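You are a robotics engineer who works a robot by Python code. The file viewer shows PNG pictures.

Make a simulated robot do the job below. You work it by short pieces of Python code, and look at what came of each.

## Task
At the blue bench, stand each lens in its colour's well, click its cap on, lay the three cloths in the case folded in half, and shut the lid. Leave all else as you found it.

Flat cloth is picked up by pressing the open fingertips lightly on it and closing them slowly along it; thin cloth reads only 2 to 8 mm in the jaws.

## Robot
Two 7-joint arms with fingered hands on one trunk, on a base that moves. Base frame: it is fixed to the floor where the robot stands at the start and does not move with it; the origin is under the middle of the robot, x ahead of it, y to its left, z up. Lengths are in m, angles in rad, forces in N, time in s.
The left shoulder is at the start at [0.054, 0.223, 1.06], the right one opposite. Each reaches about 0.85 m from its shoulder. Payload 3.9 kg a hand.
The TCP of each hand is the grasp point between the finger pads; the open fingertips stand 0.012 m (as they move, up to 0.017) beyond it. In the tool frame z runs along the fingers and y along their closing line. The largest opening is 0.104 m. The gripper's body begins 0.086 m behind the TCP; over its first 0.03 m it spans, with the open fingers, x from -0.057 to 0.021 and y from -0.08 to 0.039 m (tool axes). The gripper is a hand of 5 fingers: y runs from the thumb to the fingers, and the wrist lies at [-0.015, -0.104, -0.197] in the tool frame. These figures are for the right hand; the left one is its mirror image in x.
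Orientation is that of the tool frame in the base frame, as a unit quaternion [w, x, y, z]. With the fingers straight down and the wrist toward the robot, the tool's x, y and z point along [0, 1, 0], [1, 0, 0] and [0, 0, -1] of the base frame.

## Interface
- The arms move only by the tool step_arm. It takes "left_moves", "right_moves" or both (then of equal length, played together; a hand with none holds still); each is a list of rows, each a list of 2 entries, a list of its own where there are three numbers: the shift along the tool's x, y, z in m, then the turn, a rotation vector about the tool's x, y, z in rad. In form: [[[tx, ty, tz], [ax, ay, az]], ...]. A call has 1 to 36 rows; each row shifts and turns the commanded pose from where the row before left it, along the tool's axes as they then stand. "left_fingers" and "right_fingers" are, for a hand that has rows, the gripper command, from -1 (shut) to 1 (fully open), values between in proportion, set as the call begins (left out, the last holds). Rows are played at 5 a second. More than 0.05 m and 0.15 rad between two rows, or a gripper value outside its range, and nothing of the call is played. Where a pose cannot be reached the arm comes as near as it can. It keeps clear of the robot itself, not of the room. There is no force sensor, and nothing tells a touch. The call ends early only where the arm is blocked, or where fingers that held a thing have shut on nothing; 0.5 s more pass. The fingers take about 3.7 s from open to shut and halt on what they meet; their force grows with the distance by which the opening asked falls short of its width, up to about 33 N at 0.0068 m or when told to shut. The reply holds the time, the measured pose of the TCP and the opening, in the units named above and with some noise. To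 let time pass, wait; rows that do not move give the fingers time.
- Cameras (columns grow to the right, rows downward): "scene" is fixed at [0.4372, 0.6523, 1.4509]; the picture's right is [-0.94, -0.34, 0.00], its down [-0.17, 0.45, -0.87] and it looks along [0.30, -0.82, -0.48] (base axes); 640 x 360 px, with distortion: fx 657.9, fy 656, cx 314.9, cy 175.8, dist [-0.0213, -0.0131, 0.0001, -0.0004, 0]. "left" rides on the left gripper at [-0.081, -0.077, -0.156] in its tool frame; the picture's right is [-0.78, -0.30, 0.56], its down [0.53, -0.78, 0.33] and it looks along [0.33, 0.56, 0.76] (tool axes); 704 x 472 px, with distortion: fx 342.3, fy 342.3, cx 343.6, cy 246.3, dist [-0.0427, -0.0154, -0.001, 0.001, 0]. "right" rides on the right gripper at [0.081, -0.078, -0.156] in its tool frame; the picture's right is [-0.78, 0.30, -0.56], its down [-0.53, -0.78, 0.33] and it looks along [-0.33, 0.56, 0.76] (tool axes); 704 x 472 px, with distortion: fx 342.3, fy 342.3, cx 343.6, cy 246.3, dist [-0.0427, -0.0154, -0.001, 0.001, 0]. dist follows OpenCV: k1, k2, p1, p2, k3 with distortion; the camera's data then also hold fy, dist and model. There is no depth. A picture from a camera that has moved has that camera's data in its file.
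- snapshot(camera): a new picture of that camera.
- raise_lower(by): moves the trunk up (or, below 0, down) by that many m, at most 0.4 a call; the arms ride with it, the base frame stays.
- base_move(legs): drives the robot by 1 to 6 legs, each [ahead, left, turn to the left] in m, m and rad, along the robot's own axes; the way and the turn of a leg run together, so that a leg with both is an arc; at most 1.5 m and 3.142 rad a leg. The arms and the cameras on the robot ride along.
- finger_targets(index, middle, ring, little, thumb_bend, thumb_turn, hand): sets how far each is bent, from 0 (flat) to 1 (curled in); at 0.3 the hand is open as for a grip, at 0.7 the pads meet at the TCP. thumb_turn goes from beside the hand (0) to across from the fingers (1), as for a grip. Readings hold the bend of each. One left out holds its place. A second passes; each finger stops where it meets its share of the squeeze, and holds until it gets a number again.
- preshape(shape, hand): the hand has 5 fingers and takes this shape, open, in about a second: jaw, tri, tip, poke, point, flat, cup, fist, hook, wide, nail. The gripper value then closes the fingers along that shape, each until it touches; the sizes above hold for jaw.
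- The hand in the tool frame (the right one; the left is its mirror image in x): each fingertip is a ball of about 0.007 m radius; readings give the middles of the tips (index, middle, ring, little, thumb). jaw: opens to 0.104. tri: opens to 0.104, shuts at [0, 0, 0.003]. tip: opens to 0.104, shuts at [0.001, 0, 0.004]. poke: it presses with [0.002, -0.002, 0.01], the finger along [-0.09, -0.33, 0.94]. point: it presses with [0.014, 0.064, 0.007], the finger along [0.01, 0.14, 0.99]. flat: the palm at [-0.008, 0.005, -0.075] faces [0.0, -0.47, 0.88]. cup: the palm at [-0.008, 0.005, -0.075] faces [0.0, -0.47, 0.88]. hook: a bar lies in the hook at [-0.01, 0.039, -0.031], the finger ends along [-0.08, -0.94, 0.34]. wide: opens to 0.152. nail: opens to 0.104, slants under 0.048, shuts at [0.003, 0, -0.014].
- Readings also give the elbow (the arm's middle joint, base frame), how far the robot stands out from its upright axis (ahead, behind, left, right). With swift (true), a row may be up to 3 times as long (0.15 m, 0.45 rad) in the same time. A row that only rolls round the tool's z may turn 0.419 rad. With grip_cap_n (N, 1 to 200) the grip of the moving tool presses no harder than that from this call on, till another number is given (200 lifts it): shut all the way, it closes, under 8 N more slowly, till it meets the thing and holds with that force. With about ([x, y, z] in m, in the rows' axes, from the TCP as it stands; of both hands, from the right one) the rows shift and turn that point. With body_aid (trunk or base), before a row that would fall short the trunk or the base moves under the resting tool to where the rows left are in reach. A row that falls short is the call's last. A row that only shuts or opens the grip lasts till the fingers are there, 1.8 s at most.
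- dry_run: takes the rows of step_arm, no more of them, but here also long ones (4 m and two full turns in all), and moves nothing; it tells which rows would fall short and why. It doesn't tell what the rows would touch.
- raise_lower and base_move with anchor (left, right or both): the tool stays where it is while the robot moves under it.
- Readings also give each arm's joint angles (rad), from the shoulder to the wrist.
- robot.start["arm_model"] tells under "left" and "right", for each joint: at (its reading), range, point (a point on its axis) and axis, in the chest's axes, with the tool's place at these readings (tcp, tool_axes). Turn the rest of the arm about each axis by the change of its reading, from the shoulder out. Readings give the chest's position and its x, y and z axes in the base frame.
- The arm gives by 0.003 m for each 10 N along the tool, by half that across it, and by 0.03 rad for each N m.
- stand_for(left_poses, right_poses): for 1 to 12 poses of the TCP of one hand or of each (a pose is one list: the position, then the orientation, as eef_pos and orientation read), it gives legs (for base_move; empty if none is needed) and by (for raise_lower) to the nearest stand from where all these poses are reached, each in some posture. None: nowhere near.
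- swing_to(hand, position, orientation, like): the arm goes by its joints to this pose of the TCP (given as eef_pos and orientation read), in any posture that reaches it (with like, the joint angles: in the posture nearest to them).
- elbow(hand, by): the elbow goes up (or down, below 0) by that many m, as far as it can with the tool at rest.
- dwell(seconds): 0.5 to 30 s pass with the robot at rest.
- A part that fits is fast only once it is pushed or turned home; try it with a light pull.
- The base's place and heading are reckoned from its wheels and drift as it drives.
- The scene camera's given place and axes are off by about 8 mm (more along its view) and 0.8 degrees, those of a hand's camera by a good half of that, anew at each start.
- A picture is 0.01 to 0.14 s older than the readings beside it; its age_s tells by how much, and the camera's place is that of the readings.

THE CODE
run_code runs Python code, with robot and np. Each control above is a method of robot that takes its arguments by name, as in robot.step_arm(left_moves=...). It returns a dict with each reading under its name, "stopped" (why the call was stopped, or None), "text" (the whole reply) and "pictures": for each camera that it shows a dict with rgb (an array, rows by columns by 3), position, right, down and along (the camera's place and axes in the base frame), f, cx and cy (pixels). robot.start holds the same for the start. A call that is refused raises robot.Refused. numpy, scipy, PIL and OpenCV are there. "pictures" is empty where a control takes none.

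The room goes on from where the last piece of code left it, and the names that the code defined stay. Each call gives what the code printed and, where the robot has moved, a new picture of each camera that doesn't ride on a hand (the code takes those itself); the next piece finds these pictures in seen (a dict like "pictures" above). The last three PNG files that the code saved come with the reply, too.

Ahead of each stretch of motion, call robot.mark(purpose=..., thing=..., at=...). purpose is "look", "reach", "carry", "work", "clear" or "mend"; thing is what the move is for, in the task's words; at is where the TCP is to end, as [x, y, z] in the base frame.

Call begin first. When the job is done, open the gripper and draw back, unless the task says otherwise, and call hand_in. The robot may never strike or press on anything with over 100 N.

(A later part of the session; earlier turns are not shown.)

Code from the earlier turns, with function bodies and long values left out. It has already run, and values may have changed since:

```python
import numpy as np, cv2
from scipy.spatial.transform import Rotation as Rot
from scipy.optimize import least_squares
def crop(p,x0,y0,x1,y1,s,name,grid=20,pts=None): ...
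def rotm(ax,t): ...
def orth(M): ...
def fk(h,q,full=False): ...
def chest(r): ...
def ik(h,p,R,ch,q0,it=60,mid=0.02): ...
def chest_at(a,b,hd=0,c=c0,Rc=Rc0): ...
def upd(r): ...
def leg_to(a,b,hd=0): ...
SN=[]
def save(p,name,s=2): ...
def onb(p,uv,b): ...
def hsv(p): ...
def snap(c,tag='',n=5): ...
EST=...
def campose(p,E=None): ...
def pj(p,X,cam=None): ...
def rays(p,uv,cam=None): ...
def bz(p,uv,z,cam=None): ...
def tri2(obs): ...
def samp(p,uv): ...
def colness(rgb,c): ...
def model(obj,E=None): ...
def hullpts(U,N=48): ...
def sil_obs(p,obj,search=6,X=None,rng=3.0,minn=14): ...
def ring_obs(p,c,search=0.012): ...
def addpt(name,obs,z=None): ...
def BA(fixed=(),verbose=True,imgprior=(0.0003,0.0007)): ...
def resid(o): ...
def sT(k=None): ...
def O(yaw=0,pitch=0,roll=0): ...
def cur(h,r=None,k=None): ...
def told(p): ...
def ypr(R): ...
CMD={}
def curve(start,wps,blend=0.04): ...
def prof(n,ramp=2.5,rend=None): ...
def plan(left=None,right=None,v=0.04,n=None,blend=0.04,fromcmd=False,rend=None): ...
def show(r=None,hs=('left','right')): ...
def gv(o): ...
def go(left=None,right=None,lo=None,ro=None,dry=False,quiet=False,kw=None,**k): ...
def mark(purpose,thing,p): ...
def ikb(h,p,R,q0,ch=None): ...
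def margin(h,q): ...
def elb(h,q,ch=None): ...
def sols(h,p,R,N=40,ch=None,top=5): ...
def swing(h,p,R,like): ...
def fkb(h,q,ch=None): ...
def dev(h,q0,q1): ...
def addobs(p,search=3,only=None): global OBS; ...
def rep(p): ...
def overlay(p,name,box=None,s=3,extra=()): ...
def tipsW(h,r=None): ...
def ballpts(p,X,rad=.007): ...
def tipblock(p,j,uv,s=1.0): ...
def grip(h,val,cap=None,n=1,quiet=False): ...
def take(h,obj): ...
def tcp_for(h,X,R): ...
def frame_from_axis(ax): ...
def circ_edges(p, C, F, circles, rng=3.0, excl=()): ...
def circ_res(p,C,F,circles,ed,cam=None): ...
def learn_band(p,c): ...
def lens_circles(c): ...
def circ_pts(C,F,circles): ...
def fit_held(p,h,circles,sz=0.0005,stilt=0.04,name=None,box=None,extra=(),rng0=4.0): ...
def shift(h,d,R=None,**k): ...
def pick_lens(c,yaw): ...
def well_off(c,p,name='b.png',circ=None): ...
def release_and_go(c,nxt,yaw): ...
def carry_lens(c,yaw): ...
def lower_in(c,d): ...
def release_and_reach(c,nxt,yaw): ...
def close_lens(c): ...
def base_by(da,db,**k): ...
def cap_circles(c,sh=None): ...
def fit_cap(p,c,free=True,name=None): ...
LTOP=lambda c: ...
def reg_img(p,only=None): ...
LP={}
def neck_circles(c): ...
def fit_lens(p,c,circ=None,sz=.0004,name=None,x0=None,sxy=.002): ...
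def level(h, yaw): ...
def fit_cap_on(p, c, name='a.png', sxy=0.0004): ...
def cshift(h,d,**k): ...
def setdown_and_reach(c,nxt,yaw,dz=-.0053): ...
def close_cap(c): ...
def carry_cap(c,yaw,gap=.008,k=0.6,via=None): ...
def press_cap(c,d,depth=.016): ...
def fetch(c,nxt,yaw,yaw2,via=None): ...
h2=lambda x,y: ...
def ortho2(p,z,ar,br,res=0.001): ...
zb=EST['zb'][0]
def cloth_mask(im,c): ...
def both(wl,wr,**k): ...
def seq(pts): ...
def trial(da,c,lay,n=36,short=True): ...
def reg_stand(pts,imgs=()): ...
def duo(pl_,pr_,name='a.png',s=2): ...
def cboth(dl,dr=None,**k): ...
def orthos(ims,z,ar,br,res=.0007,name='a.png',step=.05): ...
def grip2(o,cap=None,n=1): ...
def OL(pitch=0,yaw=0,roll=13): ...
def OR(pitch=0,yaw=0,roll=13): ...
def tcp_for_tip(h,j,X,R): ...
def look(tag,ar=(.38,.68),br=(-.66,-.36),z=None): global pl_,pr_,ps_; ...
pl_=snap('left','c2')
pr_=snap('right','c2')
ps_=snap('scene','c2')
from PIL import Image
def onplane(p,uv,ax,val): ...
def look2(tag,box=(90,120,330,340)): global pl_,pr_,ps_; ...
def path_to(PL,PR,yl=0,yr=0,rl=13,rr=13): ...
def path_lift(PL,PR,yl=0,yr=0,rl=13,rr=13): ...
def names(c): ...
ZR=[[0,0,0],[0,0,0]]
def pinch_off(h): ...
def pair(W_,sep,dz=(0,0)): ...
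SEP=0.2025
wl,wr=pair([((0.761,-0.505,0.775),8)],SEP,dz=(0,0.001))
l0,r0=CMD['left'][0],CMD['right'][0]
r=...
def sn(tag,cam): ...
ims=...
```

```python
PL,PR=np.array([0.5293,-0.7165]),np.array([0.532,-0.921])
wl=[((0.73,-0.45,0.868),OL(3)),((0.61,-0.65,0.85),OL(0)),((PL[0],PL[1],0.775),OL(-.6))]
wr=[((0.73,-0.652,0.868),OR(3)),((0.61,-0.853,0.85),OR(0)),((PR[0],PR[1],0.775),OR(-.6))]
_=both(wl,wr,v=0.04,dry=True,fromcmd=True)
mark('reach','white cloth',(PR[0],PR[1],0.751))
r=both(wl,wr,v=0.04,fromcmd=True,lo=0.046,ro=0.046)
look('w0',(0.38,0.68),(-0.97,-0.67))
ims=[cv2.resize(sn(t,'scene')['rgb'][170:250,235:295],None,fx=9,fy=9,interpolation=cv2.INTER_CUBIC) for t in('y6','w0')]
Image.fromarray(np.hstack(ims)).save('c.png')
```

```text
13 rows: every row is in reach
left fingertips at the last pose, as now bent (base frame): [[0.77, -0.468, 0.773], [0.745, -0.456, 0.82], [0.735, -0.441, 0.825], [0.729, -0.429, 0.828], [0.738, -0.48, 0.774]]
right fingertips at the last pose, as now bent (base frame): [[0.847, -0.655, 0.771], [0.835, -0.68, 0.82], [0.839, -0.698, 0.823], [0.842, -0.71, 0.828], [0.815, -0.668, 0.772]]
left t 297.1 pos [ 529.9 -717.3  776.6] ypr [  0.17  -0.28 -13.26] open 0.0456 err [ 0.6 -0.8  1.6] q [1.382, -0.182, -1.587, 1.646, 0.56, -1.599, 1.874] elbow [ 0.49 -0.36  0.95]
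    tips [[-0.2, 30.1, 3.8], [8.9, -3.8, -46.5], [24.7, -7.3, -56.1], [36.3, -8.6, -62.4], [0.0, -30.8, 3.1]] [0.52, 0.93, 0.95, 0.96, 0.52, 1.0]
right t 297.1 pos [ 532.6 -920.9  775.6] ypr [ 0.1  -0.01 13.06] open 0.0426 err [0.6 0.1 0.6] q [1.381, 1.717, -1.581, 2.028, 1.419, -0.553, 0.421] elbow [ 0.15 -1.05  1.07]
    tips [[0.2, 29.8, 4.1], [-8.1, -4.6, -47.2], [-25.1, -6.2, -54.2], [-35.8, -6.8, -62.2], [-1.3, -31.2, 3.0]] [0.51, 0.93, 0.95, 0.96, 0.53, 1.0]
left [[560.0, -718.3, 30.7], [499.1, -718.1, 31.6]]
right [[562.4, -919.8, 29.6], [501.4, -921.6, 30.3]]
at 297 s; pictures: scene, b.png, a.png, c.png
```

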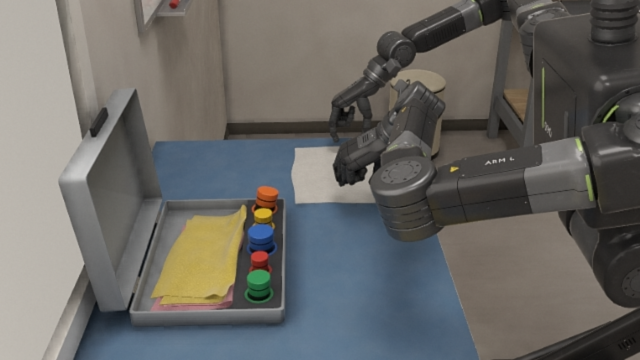

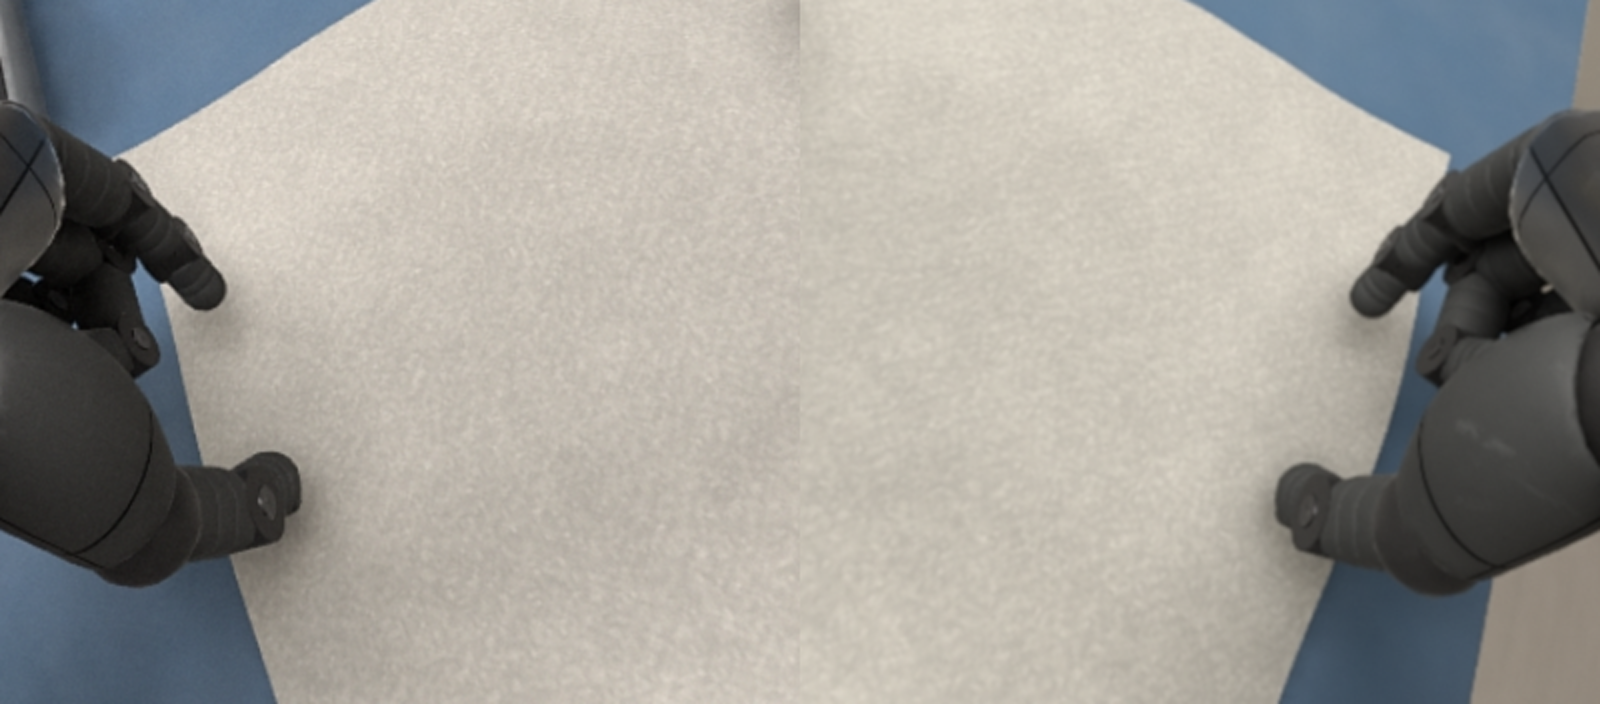

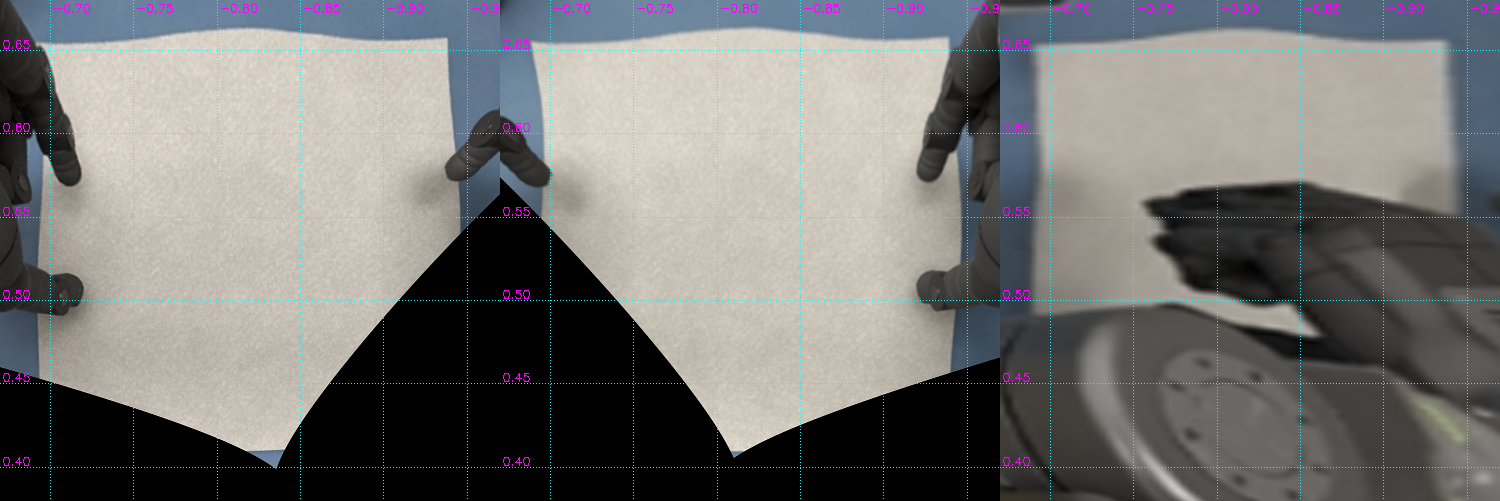

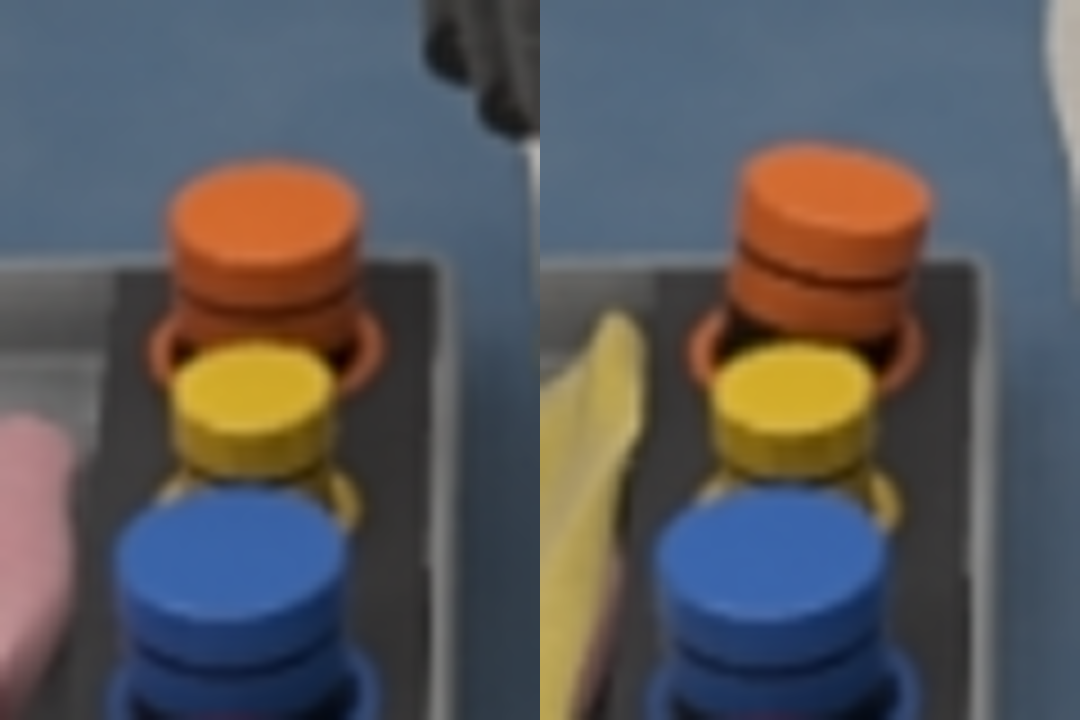

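```python
print(cap_circles('o')); print({k:v for k,v in EST.items() if str(k).endswith('_o')})
def fit_cap_multi(ps,c,x0,rngs=(4,2.5,1.5)):
    circ=cap_circles(c);x=np.array(x0,float);x0=x.copy()
    CF=lambda x:(x[:3],frame_from_axis(np.array([x[3],x[4],1])))
    for rng in rngs:
        eds=[circ_edges(p,*CF(x),circ,rng*(0.5 if p['cam']=='scene' else 1)+.5) for p in ps]
        def f(x):
            r_=np.concatenate([circ_res(p,*CF(x),circ,ed) for p,ed in zip(ps,eds) if ed])/.5
            return np.r_[np.sign(r_)*np.sqrt(np.log1p(r_**2))*.6,(x-x0)/np.array([.004,.004,.004,.1,.1])]
        x=least_squares(f,x,x_scale=[1e-3]*3+[.03]*2).x
    ims=[]
    for p in ps:
        q=pj(p,circ_pts(*CF(x),circ));m_=q.mean(0);hw=20 if p['cam']=='scene' else 60;s=400/(2*hw)
        M=np.array([[s,0,200-s*m_[0]],[0,s,200-s*m_[1]]]);im=cv2.warpAffine(p['rgb'],M,(400,400),flags=cv2.INTER_CUBIC)
        for u in q@M[:,:2].T+M[:,2]:cv2.circle(im,(int(u[0]),int(u[1])),1,(0,255,255),-1)
        ims.append(im)
    return x,np.hstack(ims)
ztop=LP['o'][2]+EST['lsh_o'][1]
xa,ia=fit_cap_multi([sn('y9','right'),sn('y6','scene'),sn('c2','left')],'o',[0.710,-0.6285,ztop-.006,0,0])
xb,ib=fit_cap_multi([sn('yb','right'),sn('w0','scene'),sn('ya','right')],'o',xa+[-.005,-.005,.002,-.13,-.12])
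print(np.round(xa,4),np.round(xb,4));Image.fromarray(np.vstack([ia,ib])).save('a.png')
```

```text
[(np.float64(0.020257379933363143), 0, 'front', '-o'), (np.float64(0.01995737993336314), np.float64(0.009985226068336876), 'back', '-o'), (np.float64(0.019757379933363142), np.float64(0.009685226068336876), 'front', 'down')]
{'well_o': array([ 0.71061125, -0.62764216,  0.022348  ]), 'lens_o': array([ 0.43592253, -0.34860322]), 'lsh_o': array([0.01858285, 0.04358848]), 'cap_o': array([ 0.89533182, -0.20007259]), 'csh_o': array([0.02025738, 0.00998523])}
[ 0.7095 -0.6277  0.7947  0.0023 -0.0025] [ 0.7047 -0.6327  0.7972 -0.1656 -0.1177]
at 297 s; pictures: a.png
```

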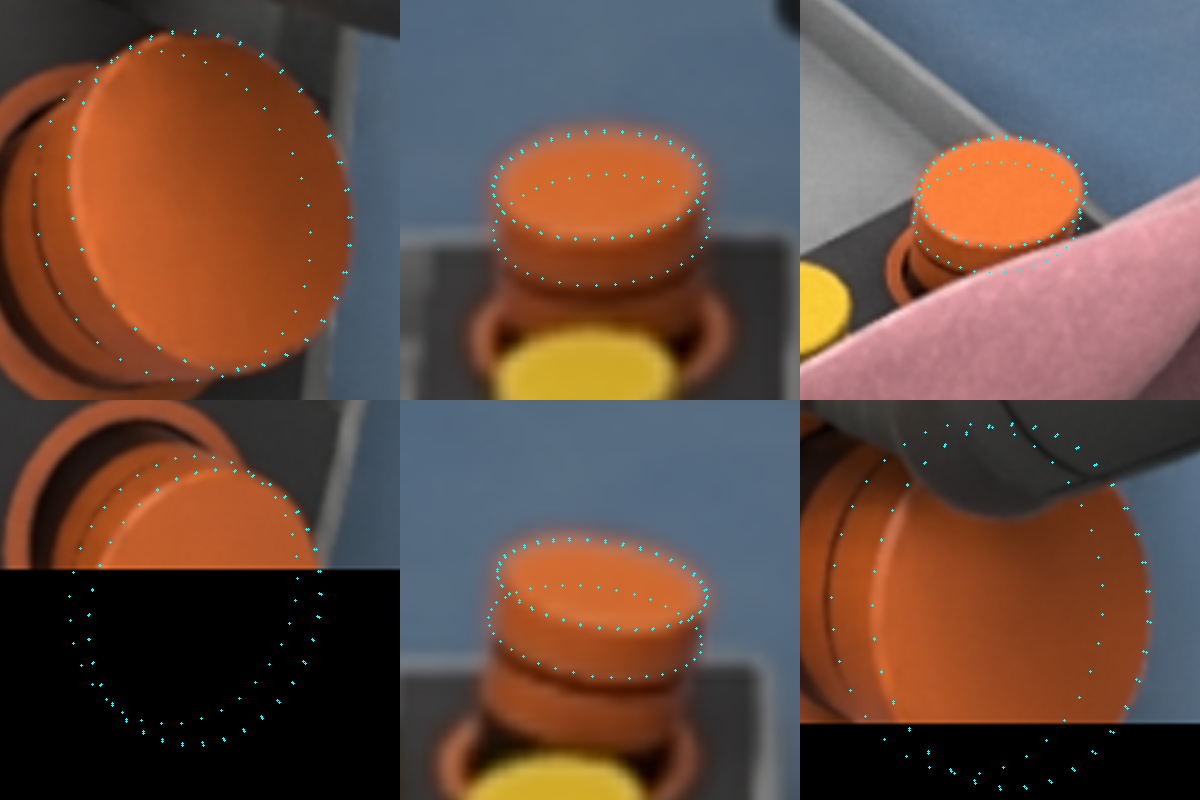

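```python
Rl=OL(-.6)
Ts=tcp_for_tip('left',0,(0.7062,-0.6318,0.8175),Rl);Te=tcp_for_tip('left',0,(0.7125,-0.626,0.8088),Rl)
print(Ts,Te)
mark('mend','orange lens',Te)
r=go(left=[((0.575,-0.69,0.825),Rl),(Ts+[-0.01,-0.004,0.022],Rl),(Ts,Rl)],v=0.035,fromcmd=True,rend=4)
print(np.round(tipsW('left')[0],4))
po=snap('left','o1');crop(po,260,200,420,360,5,'a.png',pts=pj(po,circ_pts(xb[:3],frame_from_axis(np.array([xb[3],xb[4],1])),cap_circles('o'))))
```

```text
[ 0.67613995 -0.63075031  0.82147262] [ 0.68243995 -0.62495031  0.81277262]
left t 299.2 pos [ 676.5 -631.2  823.5] ypr [ -0.02  -0.49 -13.14] open 0.0456 err [ 0.3 -0.5  2. ] q [1.525, 0.077, -1.47, 1.503, 0.752, -1.351, 1.545] elbow [ 0.51 -0.27  1.  ]
    tips [[-0.2, 30.1, 3.8], [8.9, -3.8, -46.5], [24.7, -7.3, -56.1], [36.3, -8.6, -62.4], [0.0, -30.8, 3.1]] [0.52, 0.93, 0.95, 0.96, 0.52, 1.0]
[ 0.7066 -0.6323  0.8196]
at 299 s; pictures: scene, a.png
```

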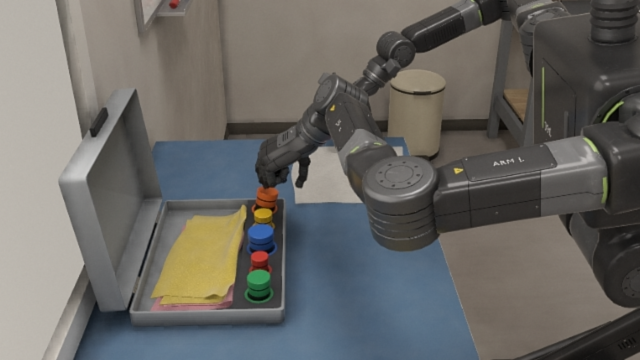

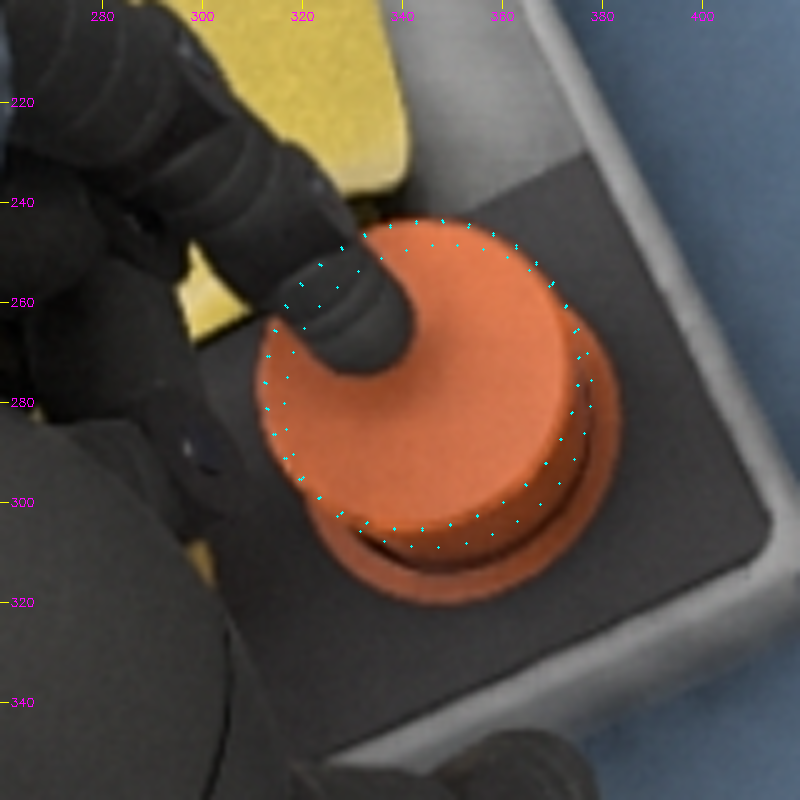

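```python
T1=tcp_for_tip('left',0,(0.7068,-0.631,0.8122),Rl);Te=tcp_for_tip('left',0,(0.7122,-0.6258,0.8072),Rl)
r=go(left=[(T1,Rl),(Te,Rl)],n=5,fromcmd=True,blend=0.001)
print(np.round(tipsW('left')[0],4))
po=snap('left','o2');pso=snap('scene','o2')
xc,ic=fit_cap_multi([po,pso],'o',(xa*3+xb)/4);print(np.round(xc,4));Image.fromarray(ic).save('a.png')
```

```text
left t 300.7 pos [ 682.4 -626.6  816. ] ypr [ -0.13  -0.02 -13.39] open 0.0441 err [ 0.2 -1.9  4.8] q [1.518, 0.089, -1.489, 1.491, 0.745, -1.314, 1.541] elbow [ 0.51 -0.27  1.  ]
    tips [[-1.0, 26.7, 4.3], [8.9, -3.8, -46.5], [24.7, -7.3, -56.1], [36.3, -8.6, -62.4], [0.0, -30.8, 3.1]] [0.54, 0.93, 0.95, 0.96, 0.51, 1.0]
[ 0.709  -0.6287  0.812 ]
[ 0.711  -0.6285  0.7932 -0.2156 -0.068 ]
at 301 s; pictures: scene, a.png
```

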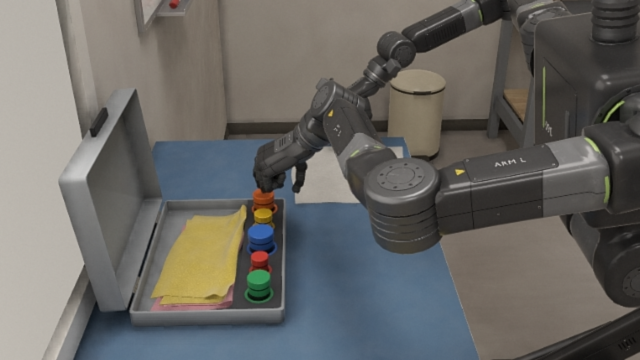

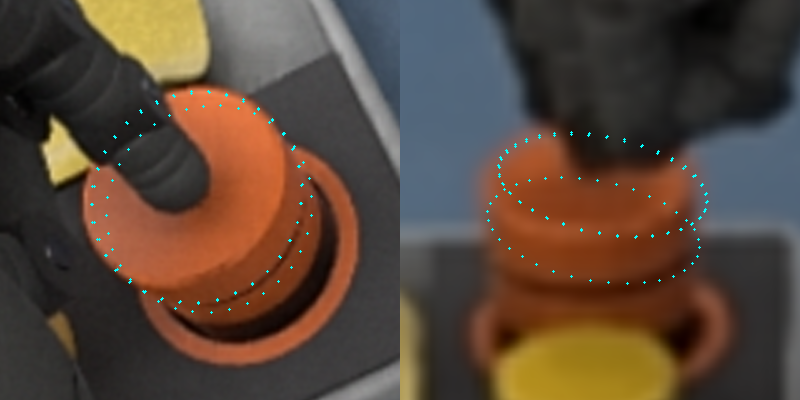

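```python
xc,ic=fit_cap_multi([po,pso],'o',[0.712,-0.6255,0.7947,0,0]);print(np.round(xc,4));Image.fromarray(ic).save('a.png')
```

```text
[ 0.7118 -0.6275  0.7945 -0.004  -0.023 ]
at 301 s; pictures: a.png
```

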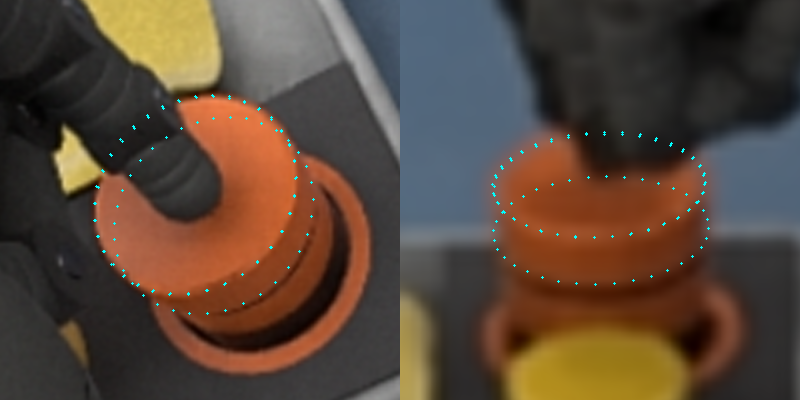

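```python
PL,PR=np.array([0.5297,-0.7160]),np.array([0.532,-0.921])
l0=CMD['left'][0]
mark('reach','white cloth',(PL[0],PL[1],0.751))
r=go(left=[(l0+[-0.003,0,0.022],Rl),((0.60,-0.68,0.825),Rl),((PL[0],PL[1],0.773),OL(-.8))],v=0.035,fromcmd=True,lo=0.046,rend=3,quiet=True)
r=both([((PL[0],PL[1],zb+0.0082),OL(-.8))],[((PR[0],PR[1],zb+0.0086),OR(-.8))],v=0.009,fromcmd=True,rend=3)
for h in('left','right'):print(h,np.round((tipsW(h)[[0,4]]-[0,0,zb])*1000,1).tolist())
pso=snap('scene','w1')
ims=[cv2.resize(sn(t,'scene')['rgb'][170:250,235:295],None,fx=9,fy=9,interpolation=cv2.INTER_CUBIC) for t in('y6','w1')]
Image.fromarray(np.hstack(ims)).save('c.png')
```

```text
left t 304.6 pos [ 529.6 -716.6  752.7] ypr [ -0.01  -0.42 -13.23] open 0.0471 err [-0.1 -0.6  2.4] q [1.34, -0.176, -1.623, 1.618, 0.522, -1.559, 1.88] elbow [ 0.48 -0.35  0.94]
    tips [[0.0, 30.5, 3.1], [8.9, -3.8, -46.5], [24.7, -7.3, -56.1], [36.3, -8.6, -62.4], [0.0, -30.8, 3.1]] [0.52, 0.93, 0.95, 0.96, 0.51, 1.0]
right t 304.6 pos [ 532.9 -921.2  752.7] ypr [ 0.07 -0.24 13.19] open 0.0433 err [ 0.9 -0.2  2. ] q [1.344, 1.684, -1.62, 1.995, 1.381, -0.49, 0.44] elbow [ 0.16 -1.05  1.07]
    tips [[0.2, 29.8, 4.1], [-8.1, -4.6, -47.2], [-25.1, -6.2, -54.2], [-35.8, -6.8, -62.2], [0.1, -30.6, 2.2]] [0.52, 0.93, 0.95, 0.96, 0.53, 1.0]
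left [[560.1, -717.3, 7.4], [498.8, -717.3, 7.8]]
right [[562.7, -920.0, 6.5], [502.3, -920.6, 8.6]]
at 305 s; pictures: scene, c.png
```

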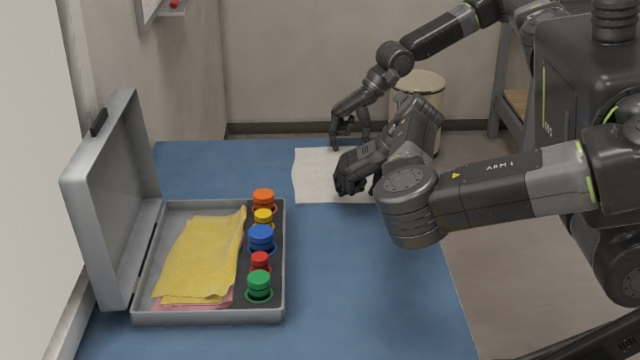

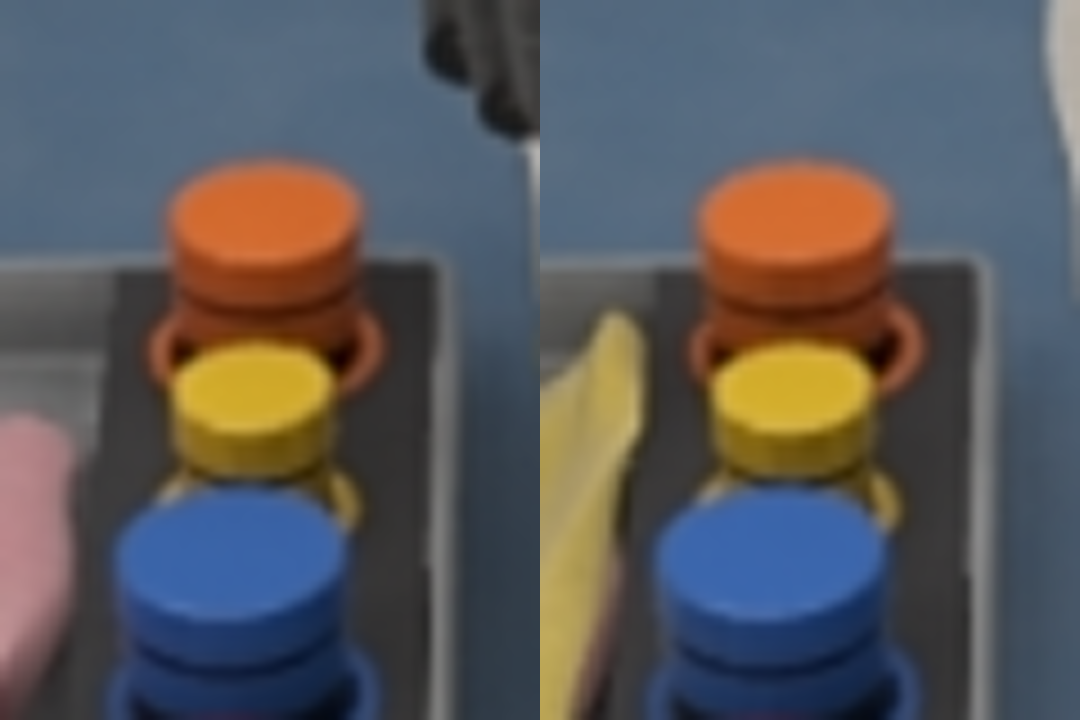

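```python
Rn=OL(-1.4)
Rc=CMD['left'][1];dv=np.array([0,0,-0.0003])
rowL=[(Rc.T@dv).tolist(),Rot.from_matrix(Rc.T@Rn).as_rotvec().tolist()];print(rowL)
r=upd(robot.step_arm(left_moves=[rowL]+[ZR]*9,right_moves=[ZR]*10,left_fingers=-1,right_fingers=-1,grip_cap_n=3.5))
CMD['left']=(CMD['left'][0]+dv,Rn);show(r)
look('w2',(0.38,0.68),(-0.97,-0.67))
```

```text
[[6.747873810509543e-05, 4.1886541017435895e-06, 0.0002922825261293598], [0.010203579458023705, -3.8143437793322e-17, -0.002355681932479702]]
left t 307.2 pos [ 528.  -717.2  753.4] ypr [ -0.11  -1.24 -13.24] open 0.0068 err [-1.7 -1.2  3.4] q [1.34, -0.178, -1.614, 1.614, 0.536, -1.559, 1.871] elbow [ 0.48 -0.36  0.94]
    tips [[-0.2, 15.5, 3.7], [9.0, -3.2, -46.8], [24.7, -7.3, -56.1], [36.3, -8.6, -62.4], [0.3, -8.8, 4.4]] [0.63, 0.93, 0.95, 0.96, 0.7, 1.0]
right t 307.2 pos [ 532.7 -921.2  752.7] ypr [ 0.08 -0.4  13.22] open 0.0046 err [ 0.7 -0.2  2. ] q [1.344, 1.682, -1.62, 1.993, 1.382, -0.492, 0.438] elbow [ 0.16 -1.05  1.07]
    tips [[0.5, 20.2, 4.4], [-7.6, -2.7, -48.4], [-24.2, -7.2, -55.5], [-35.9, -7.6, -63.4], [1.7, -0.2, 3.0]] [0.59, 0.94, 0.95, 0.97, 0.73, 1.0]
left [[543.4, -718.3, 7.4], [519.1, -717.9, 7.2]]
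right [[552.9, -919.7, 6.3], [532.5, -918.9, 8.1]]
at 308 s; pictures: scene, b.png, a.png
```

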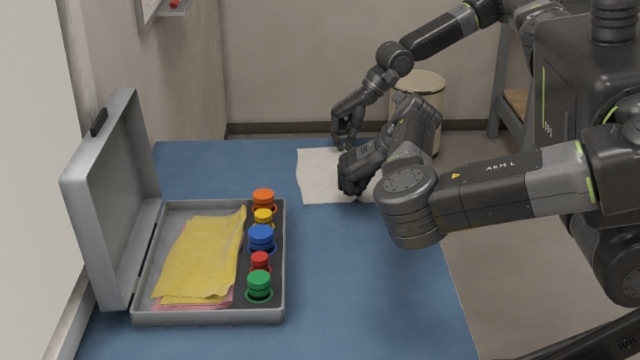

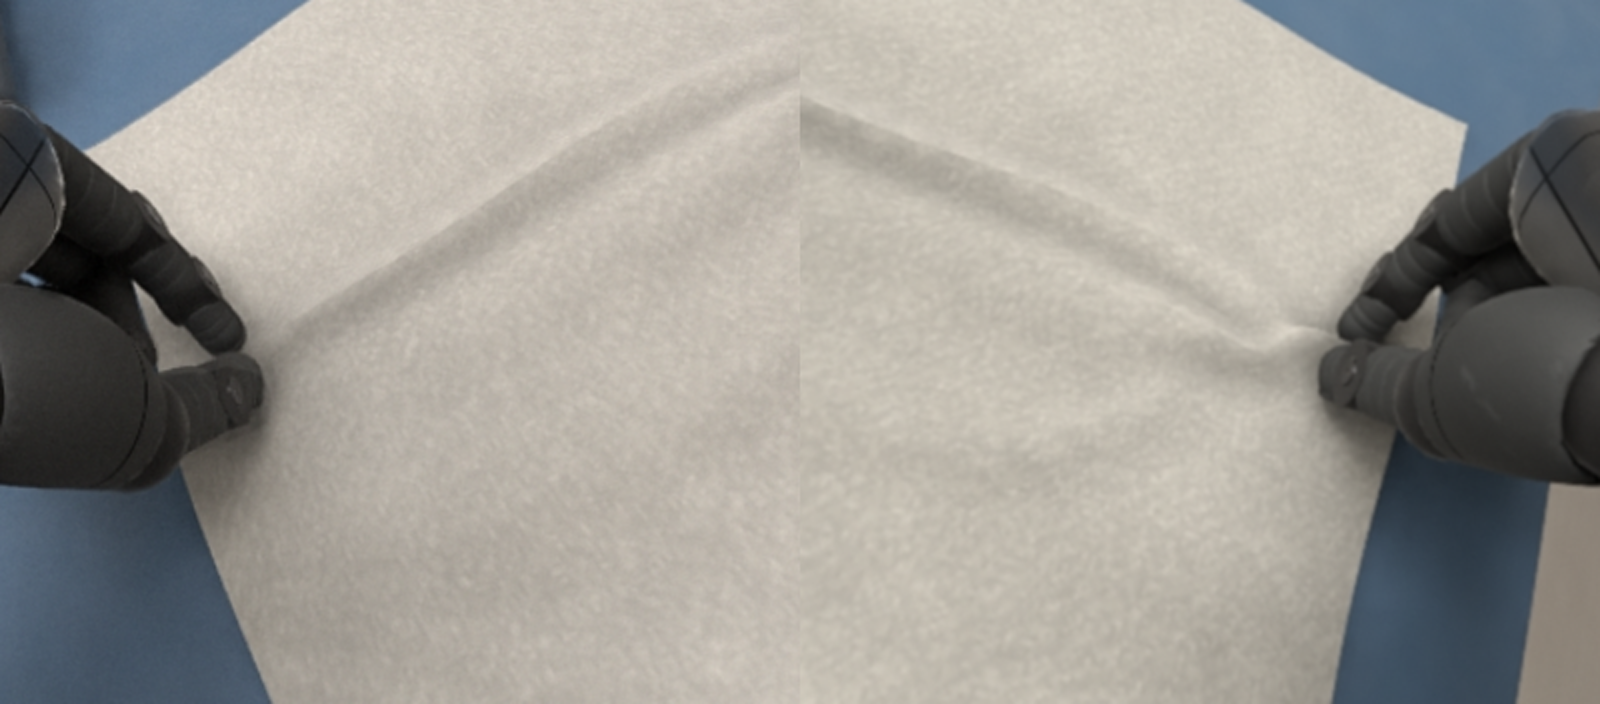

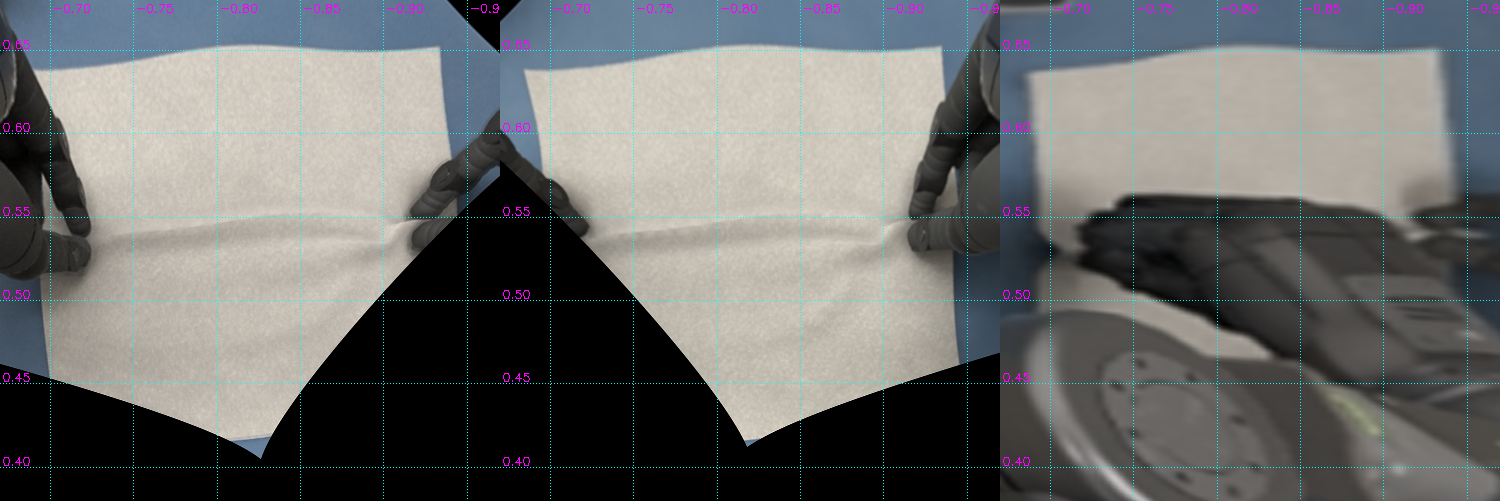

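```python
def enh(p,x0,y0,x1,y1,s):
    im=p['rgb'][y0:y1,x0:x1].astype(float);im=np.clip((im-40)/(235-40),0,1)**1.6*255
    return cv2.resize(im.astype('u1'),None,fx=s,fy=s,interpolation=cv2.INTER_CUBIC)
Image.fromarray(np.hstack([enh(pl_,290,250,420,360,6),enh(pr_,270,250,400,360,6)])).save('a.png')
Image.fromarray(np.hstack([enh(pr_,0,90,90,190,7),enh(pl_,614,90,704,190,7)])).save('b.png')
crop(ps_,310,130,400,215,10,'c.png',grid=10)
```

```text
at 308 s; pictures: a.png, b.png, c.png
```

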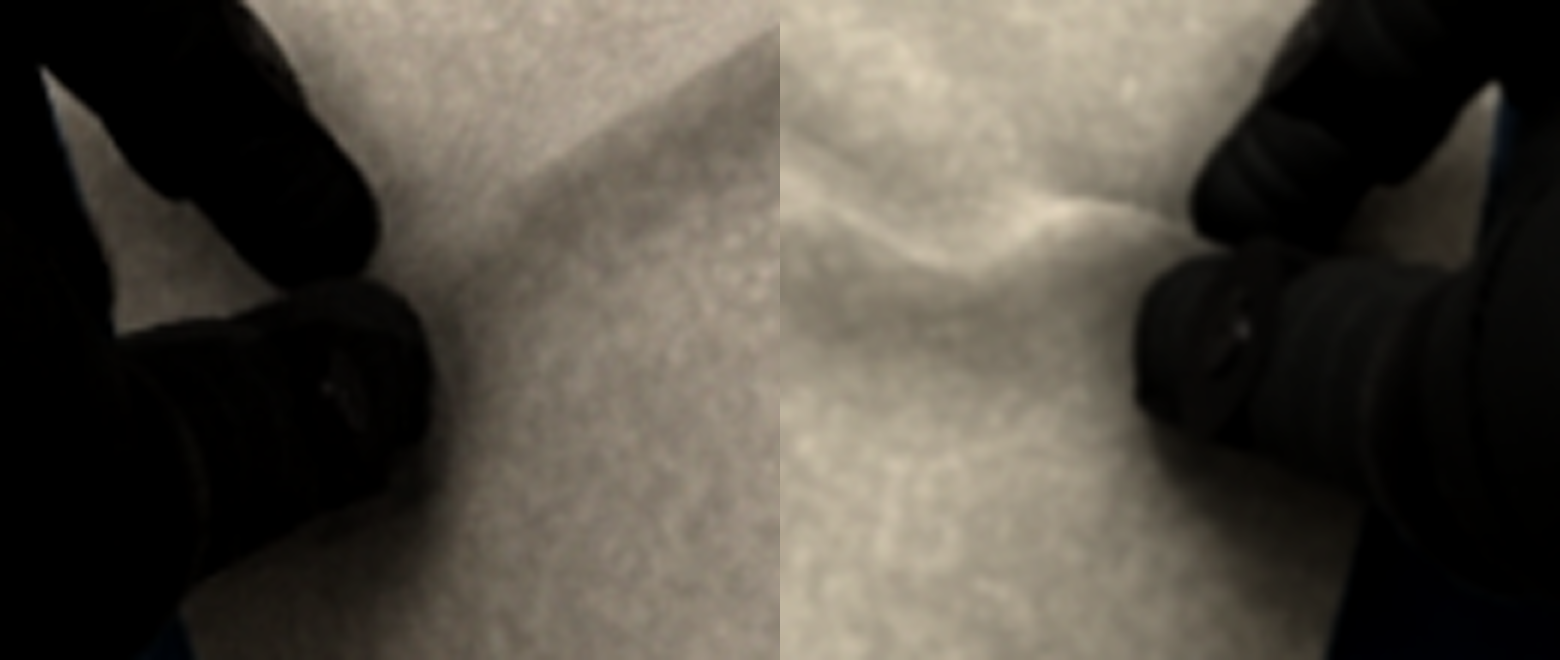

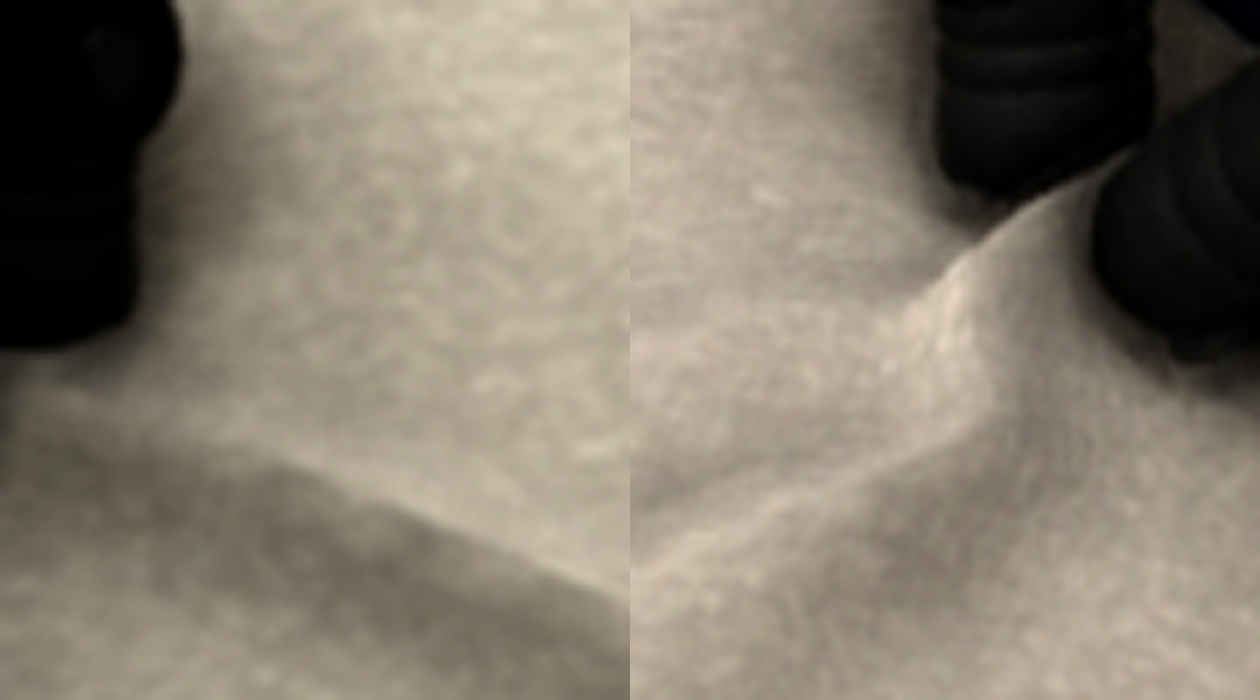

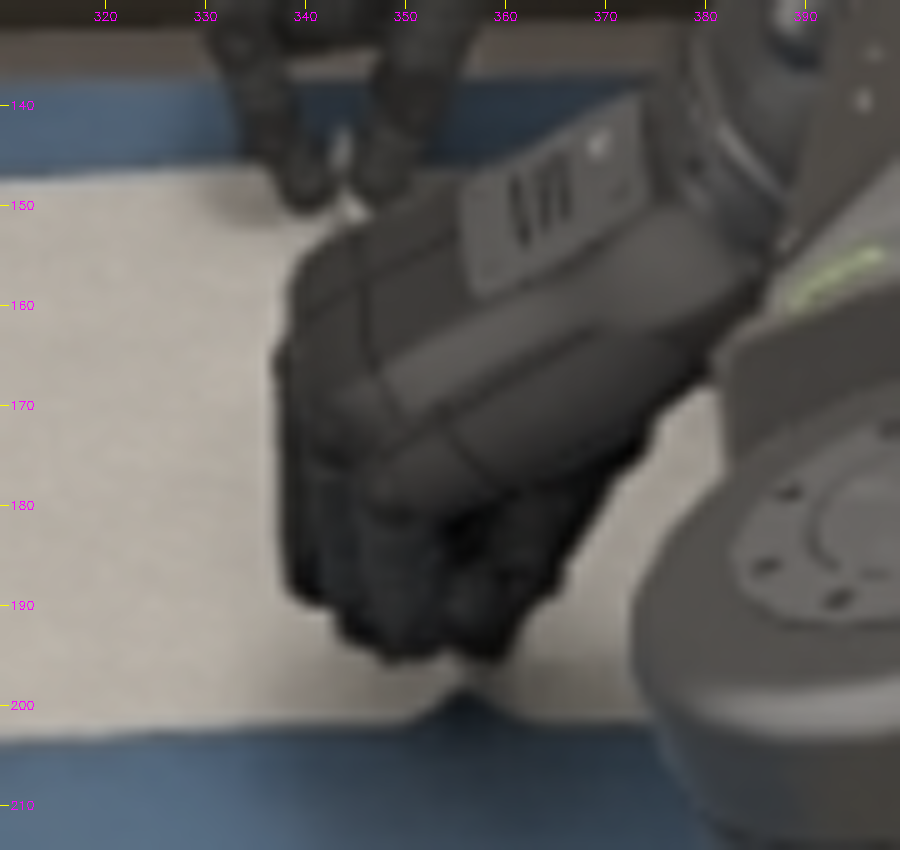

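```python
r=grip2(0,cap=7,n=2)
look('w3',(0.38,0.68),(-0.97,-0.67))
crop(ps_,310,130,400,215,8,'c.png',grid=10)
```

```text
left t 308.6 pos [ 529.8 -716.8  751.8] ypr [  0.07  -1.07 -13.11] open 0.0042 err [ 0.1 -0.8  1.8] q [1.339, -0.178, -1.618, 1.611, 0.532, -1.557, 1.873] elbow [ 0.48 -0.36  0.94]
    tips [[-0.5, 11.0, 2.4], [9.5, -2.7, -57.8], [25.1, -6.0, -65.2], [36.7, -5.4, -69.6], [-1.0, -0.5, 2.1]] [0.68, 1.0, 1.0, 1.0, 0.7, 1.0]
right t 308.6 pos [ 533.7 -920.7  752.5] ypr [ 0.09 -0.46 13.31] open 0.0023 err [1.7 0.3 1.8] q [1.344, 1.682, -1.62, 1.995, 1.381, -0.49, 0.44] elbow [ 0.16 -1.05  1.07]
    tips [[-0.6, 16.4, 3.7], [-8.1, -1.9, -56.6], [-24.9, -4.6, -64.5], [-37.1, -4.6, -70.5], [0.1, 2.8, 1.8]] [0.62, 1.0, 1.0, 1.0, 0.7, 1.0]
left [[540.7, -717.8, 7.3], [529.3, -718.2, 7.9]]
right [[550.0, -920.4, 6.5], [536.4, -920.2, 8.7]]
at 309 s; pictures: scene, b.png, a.png, c.png
```

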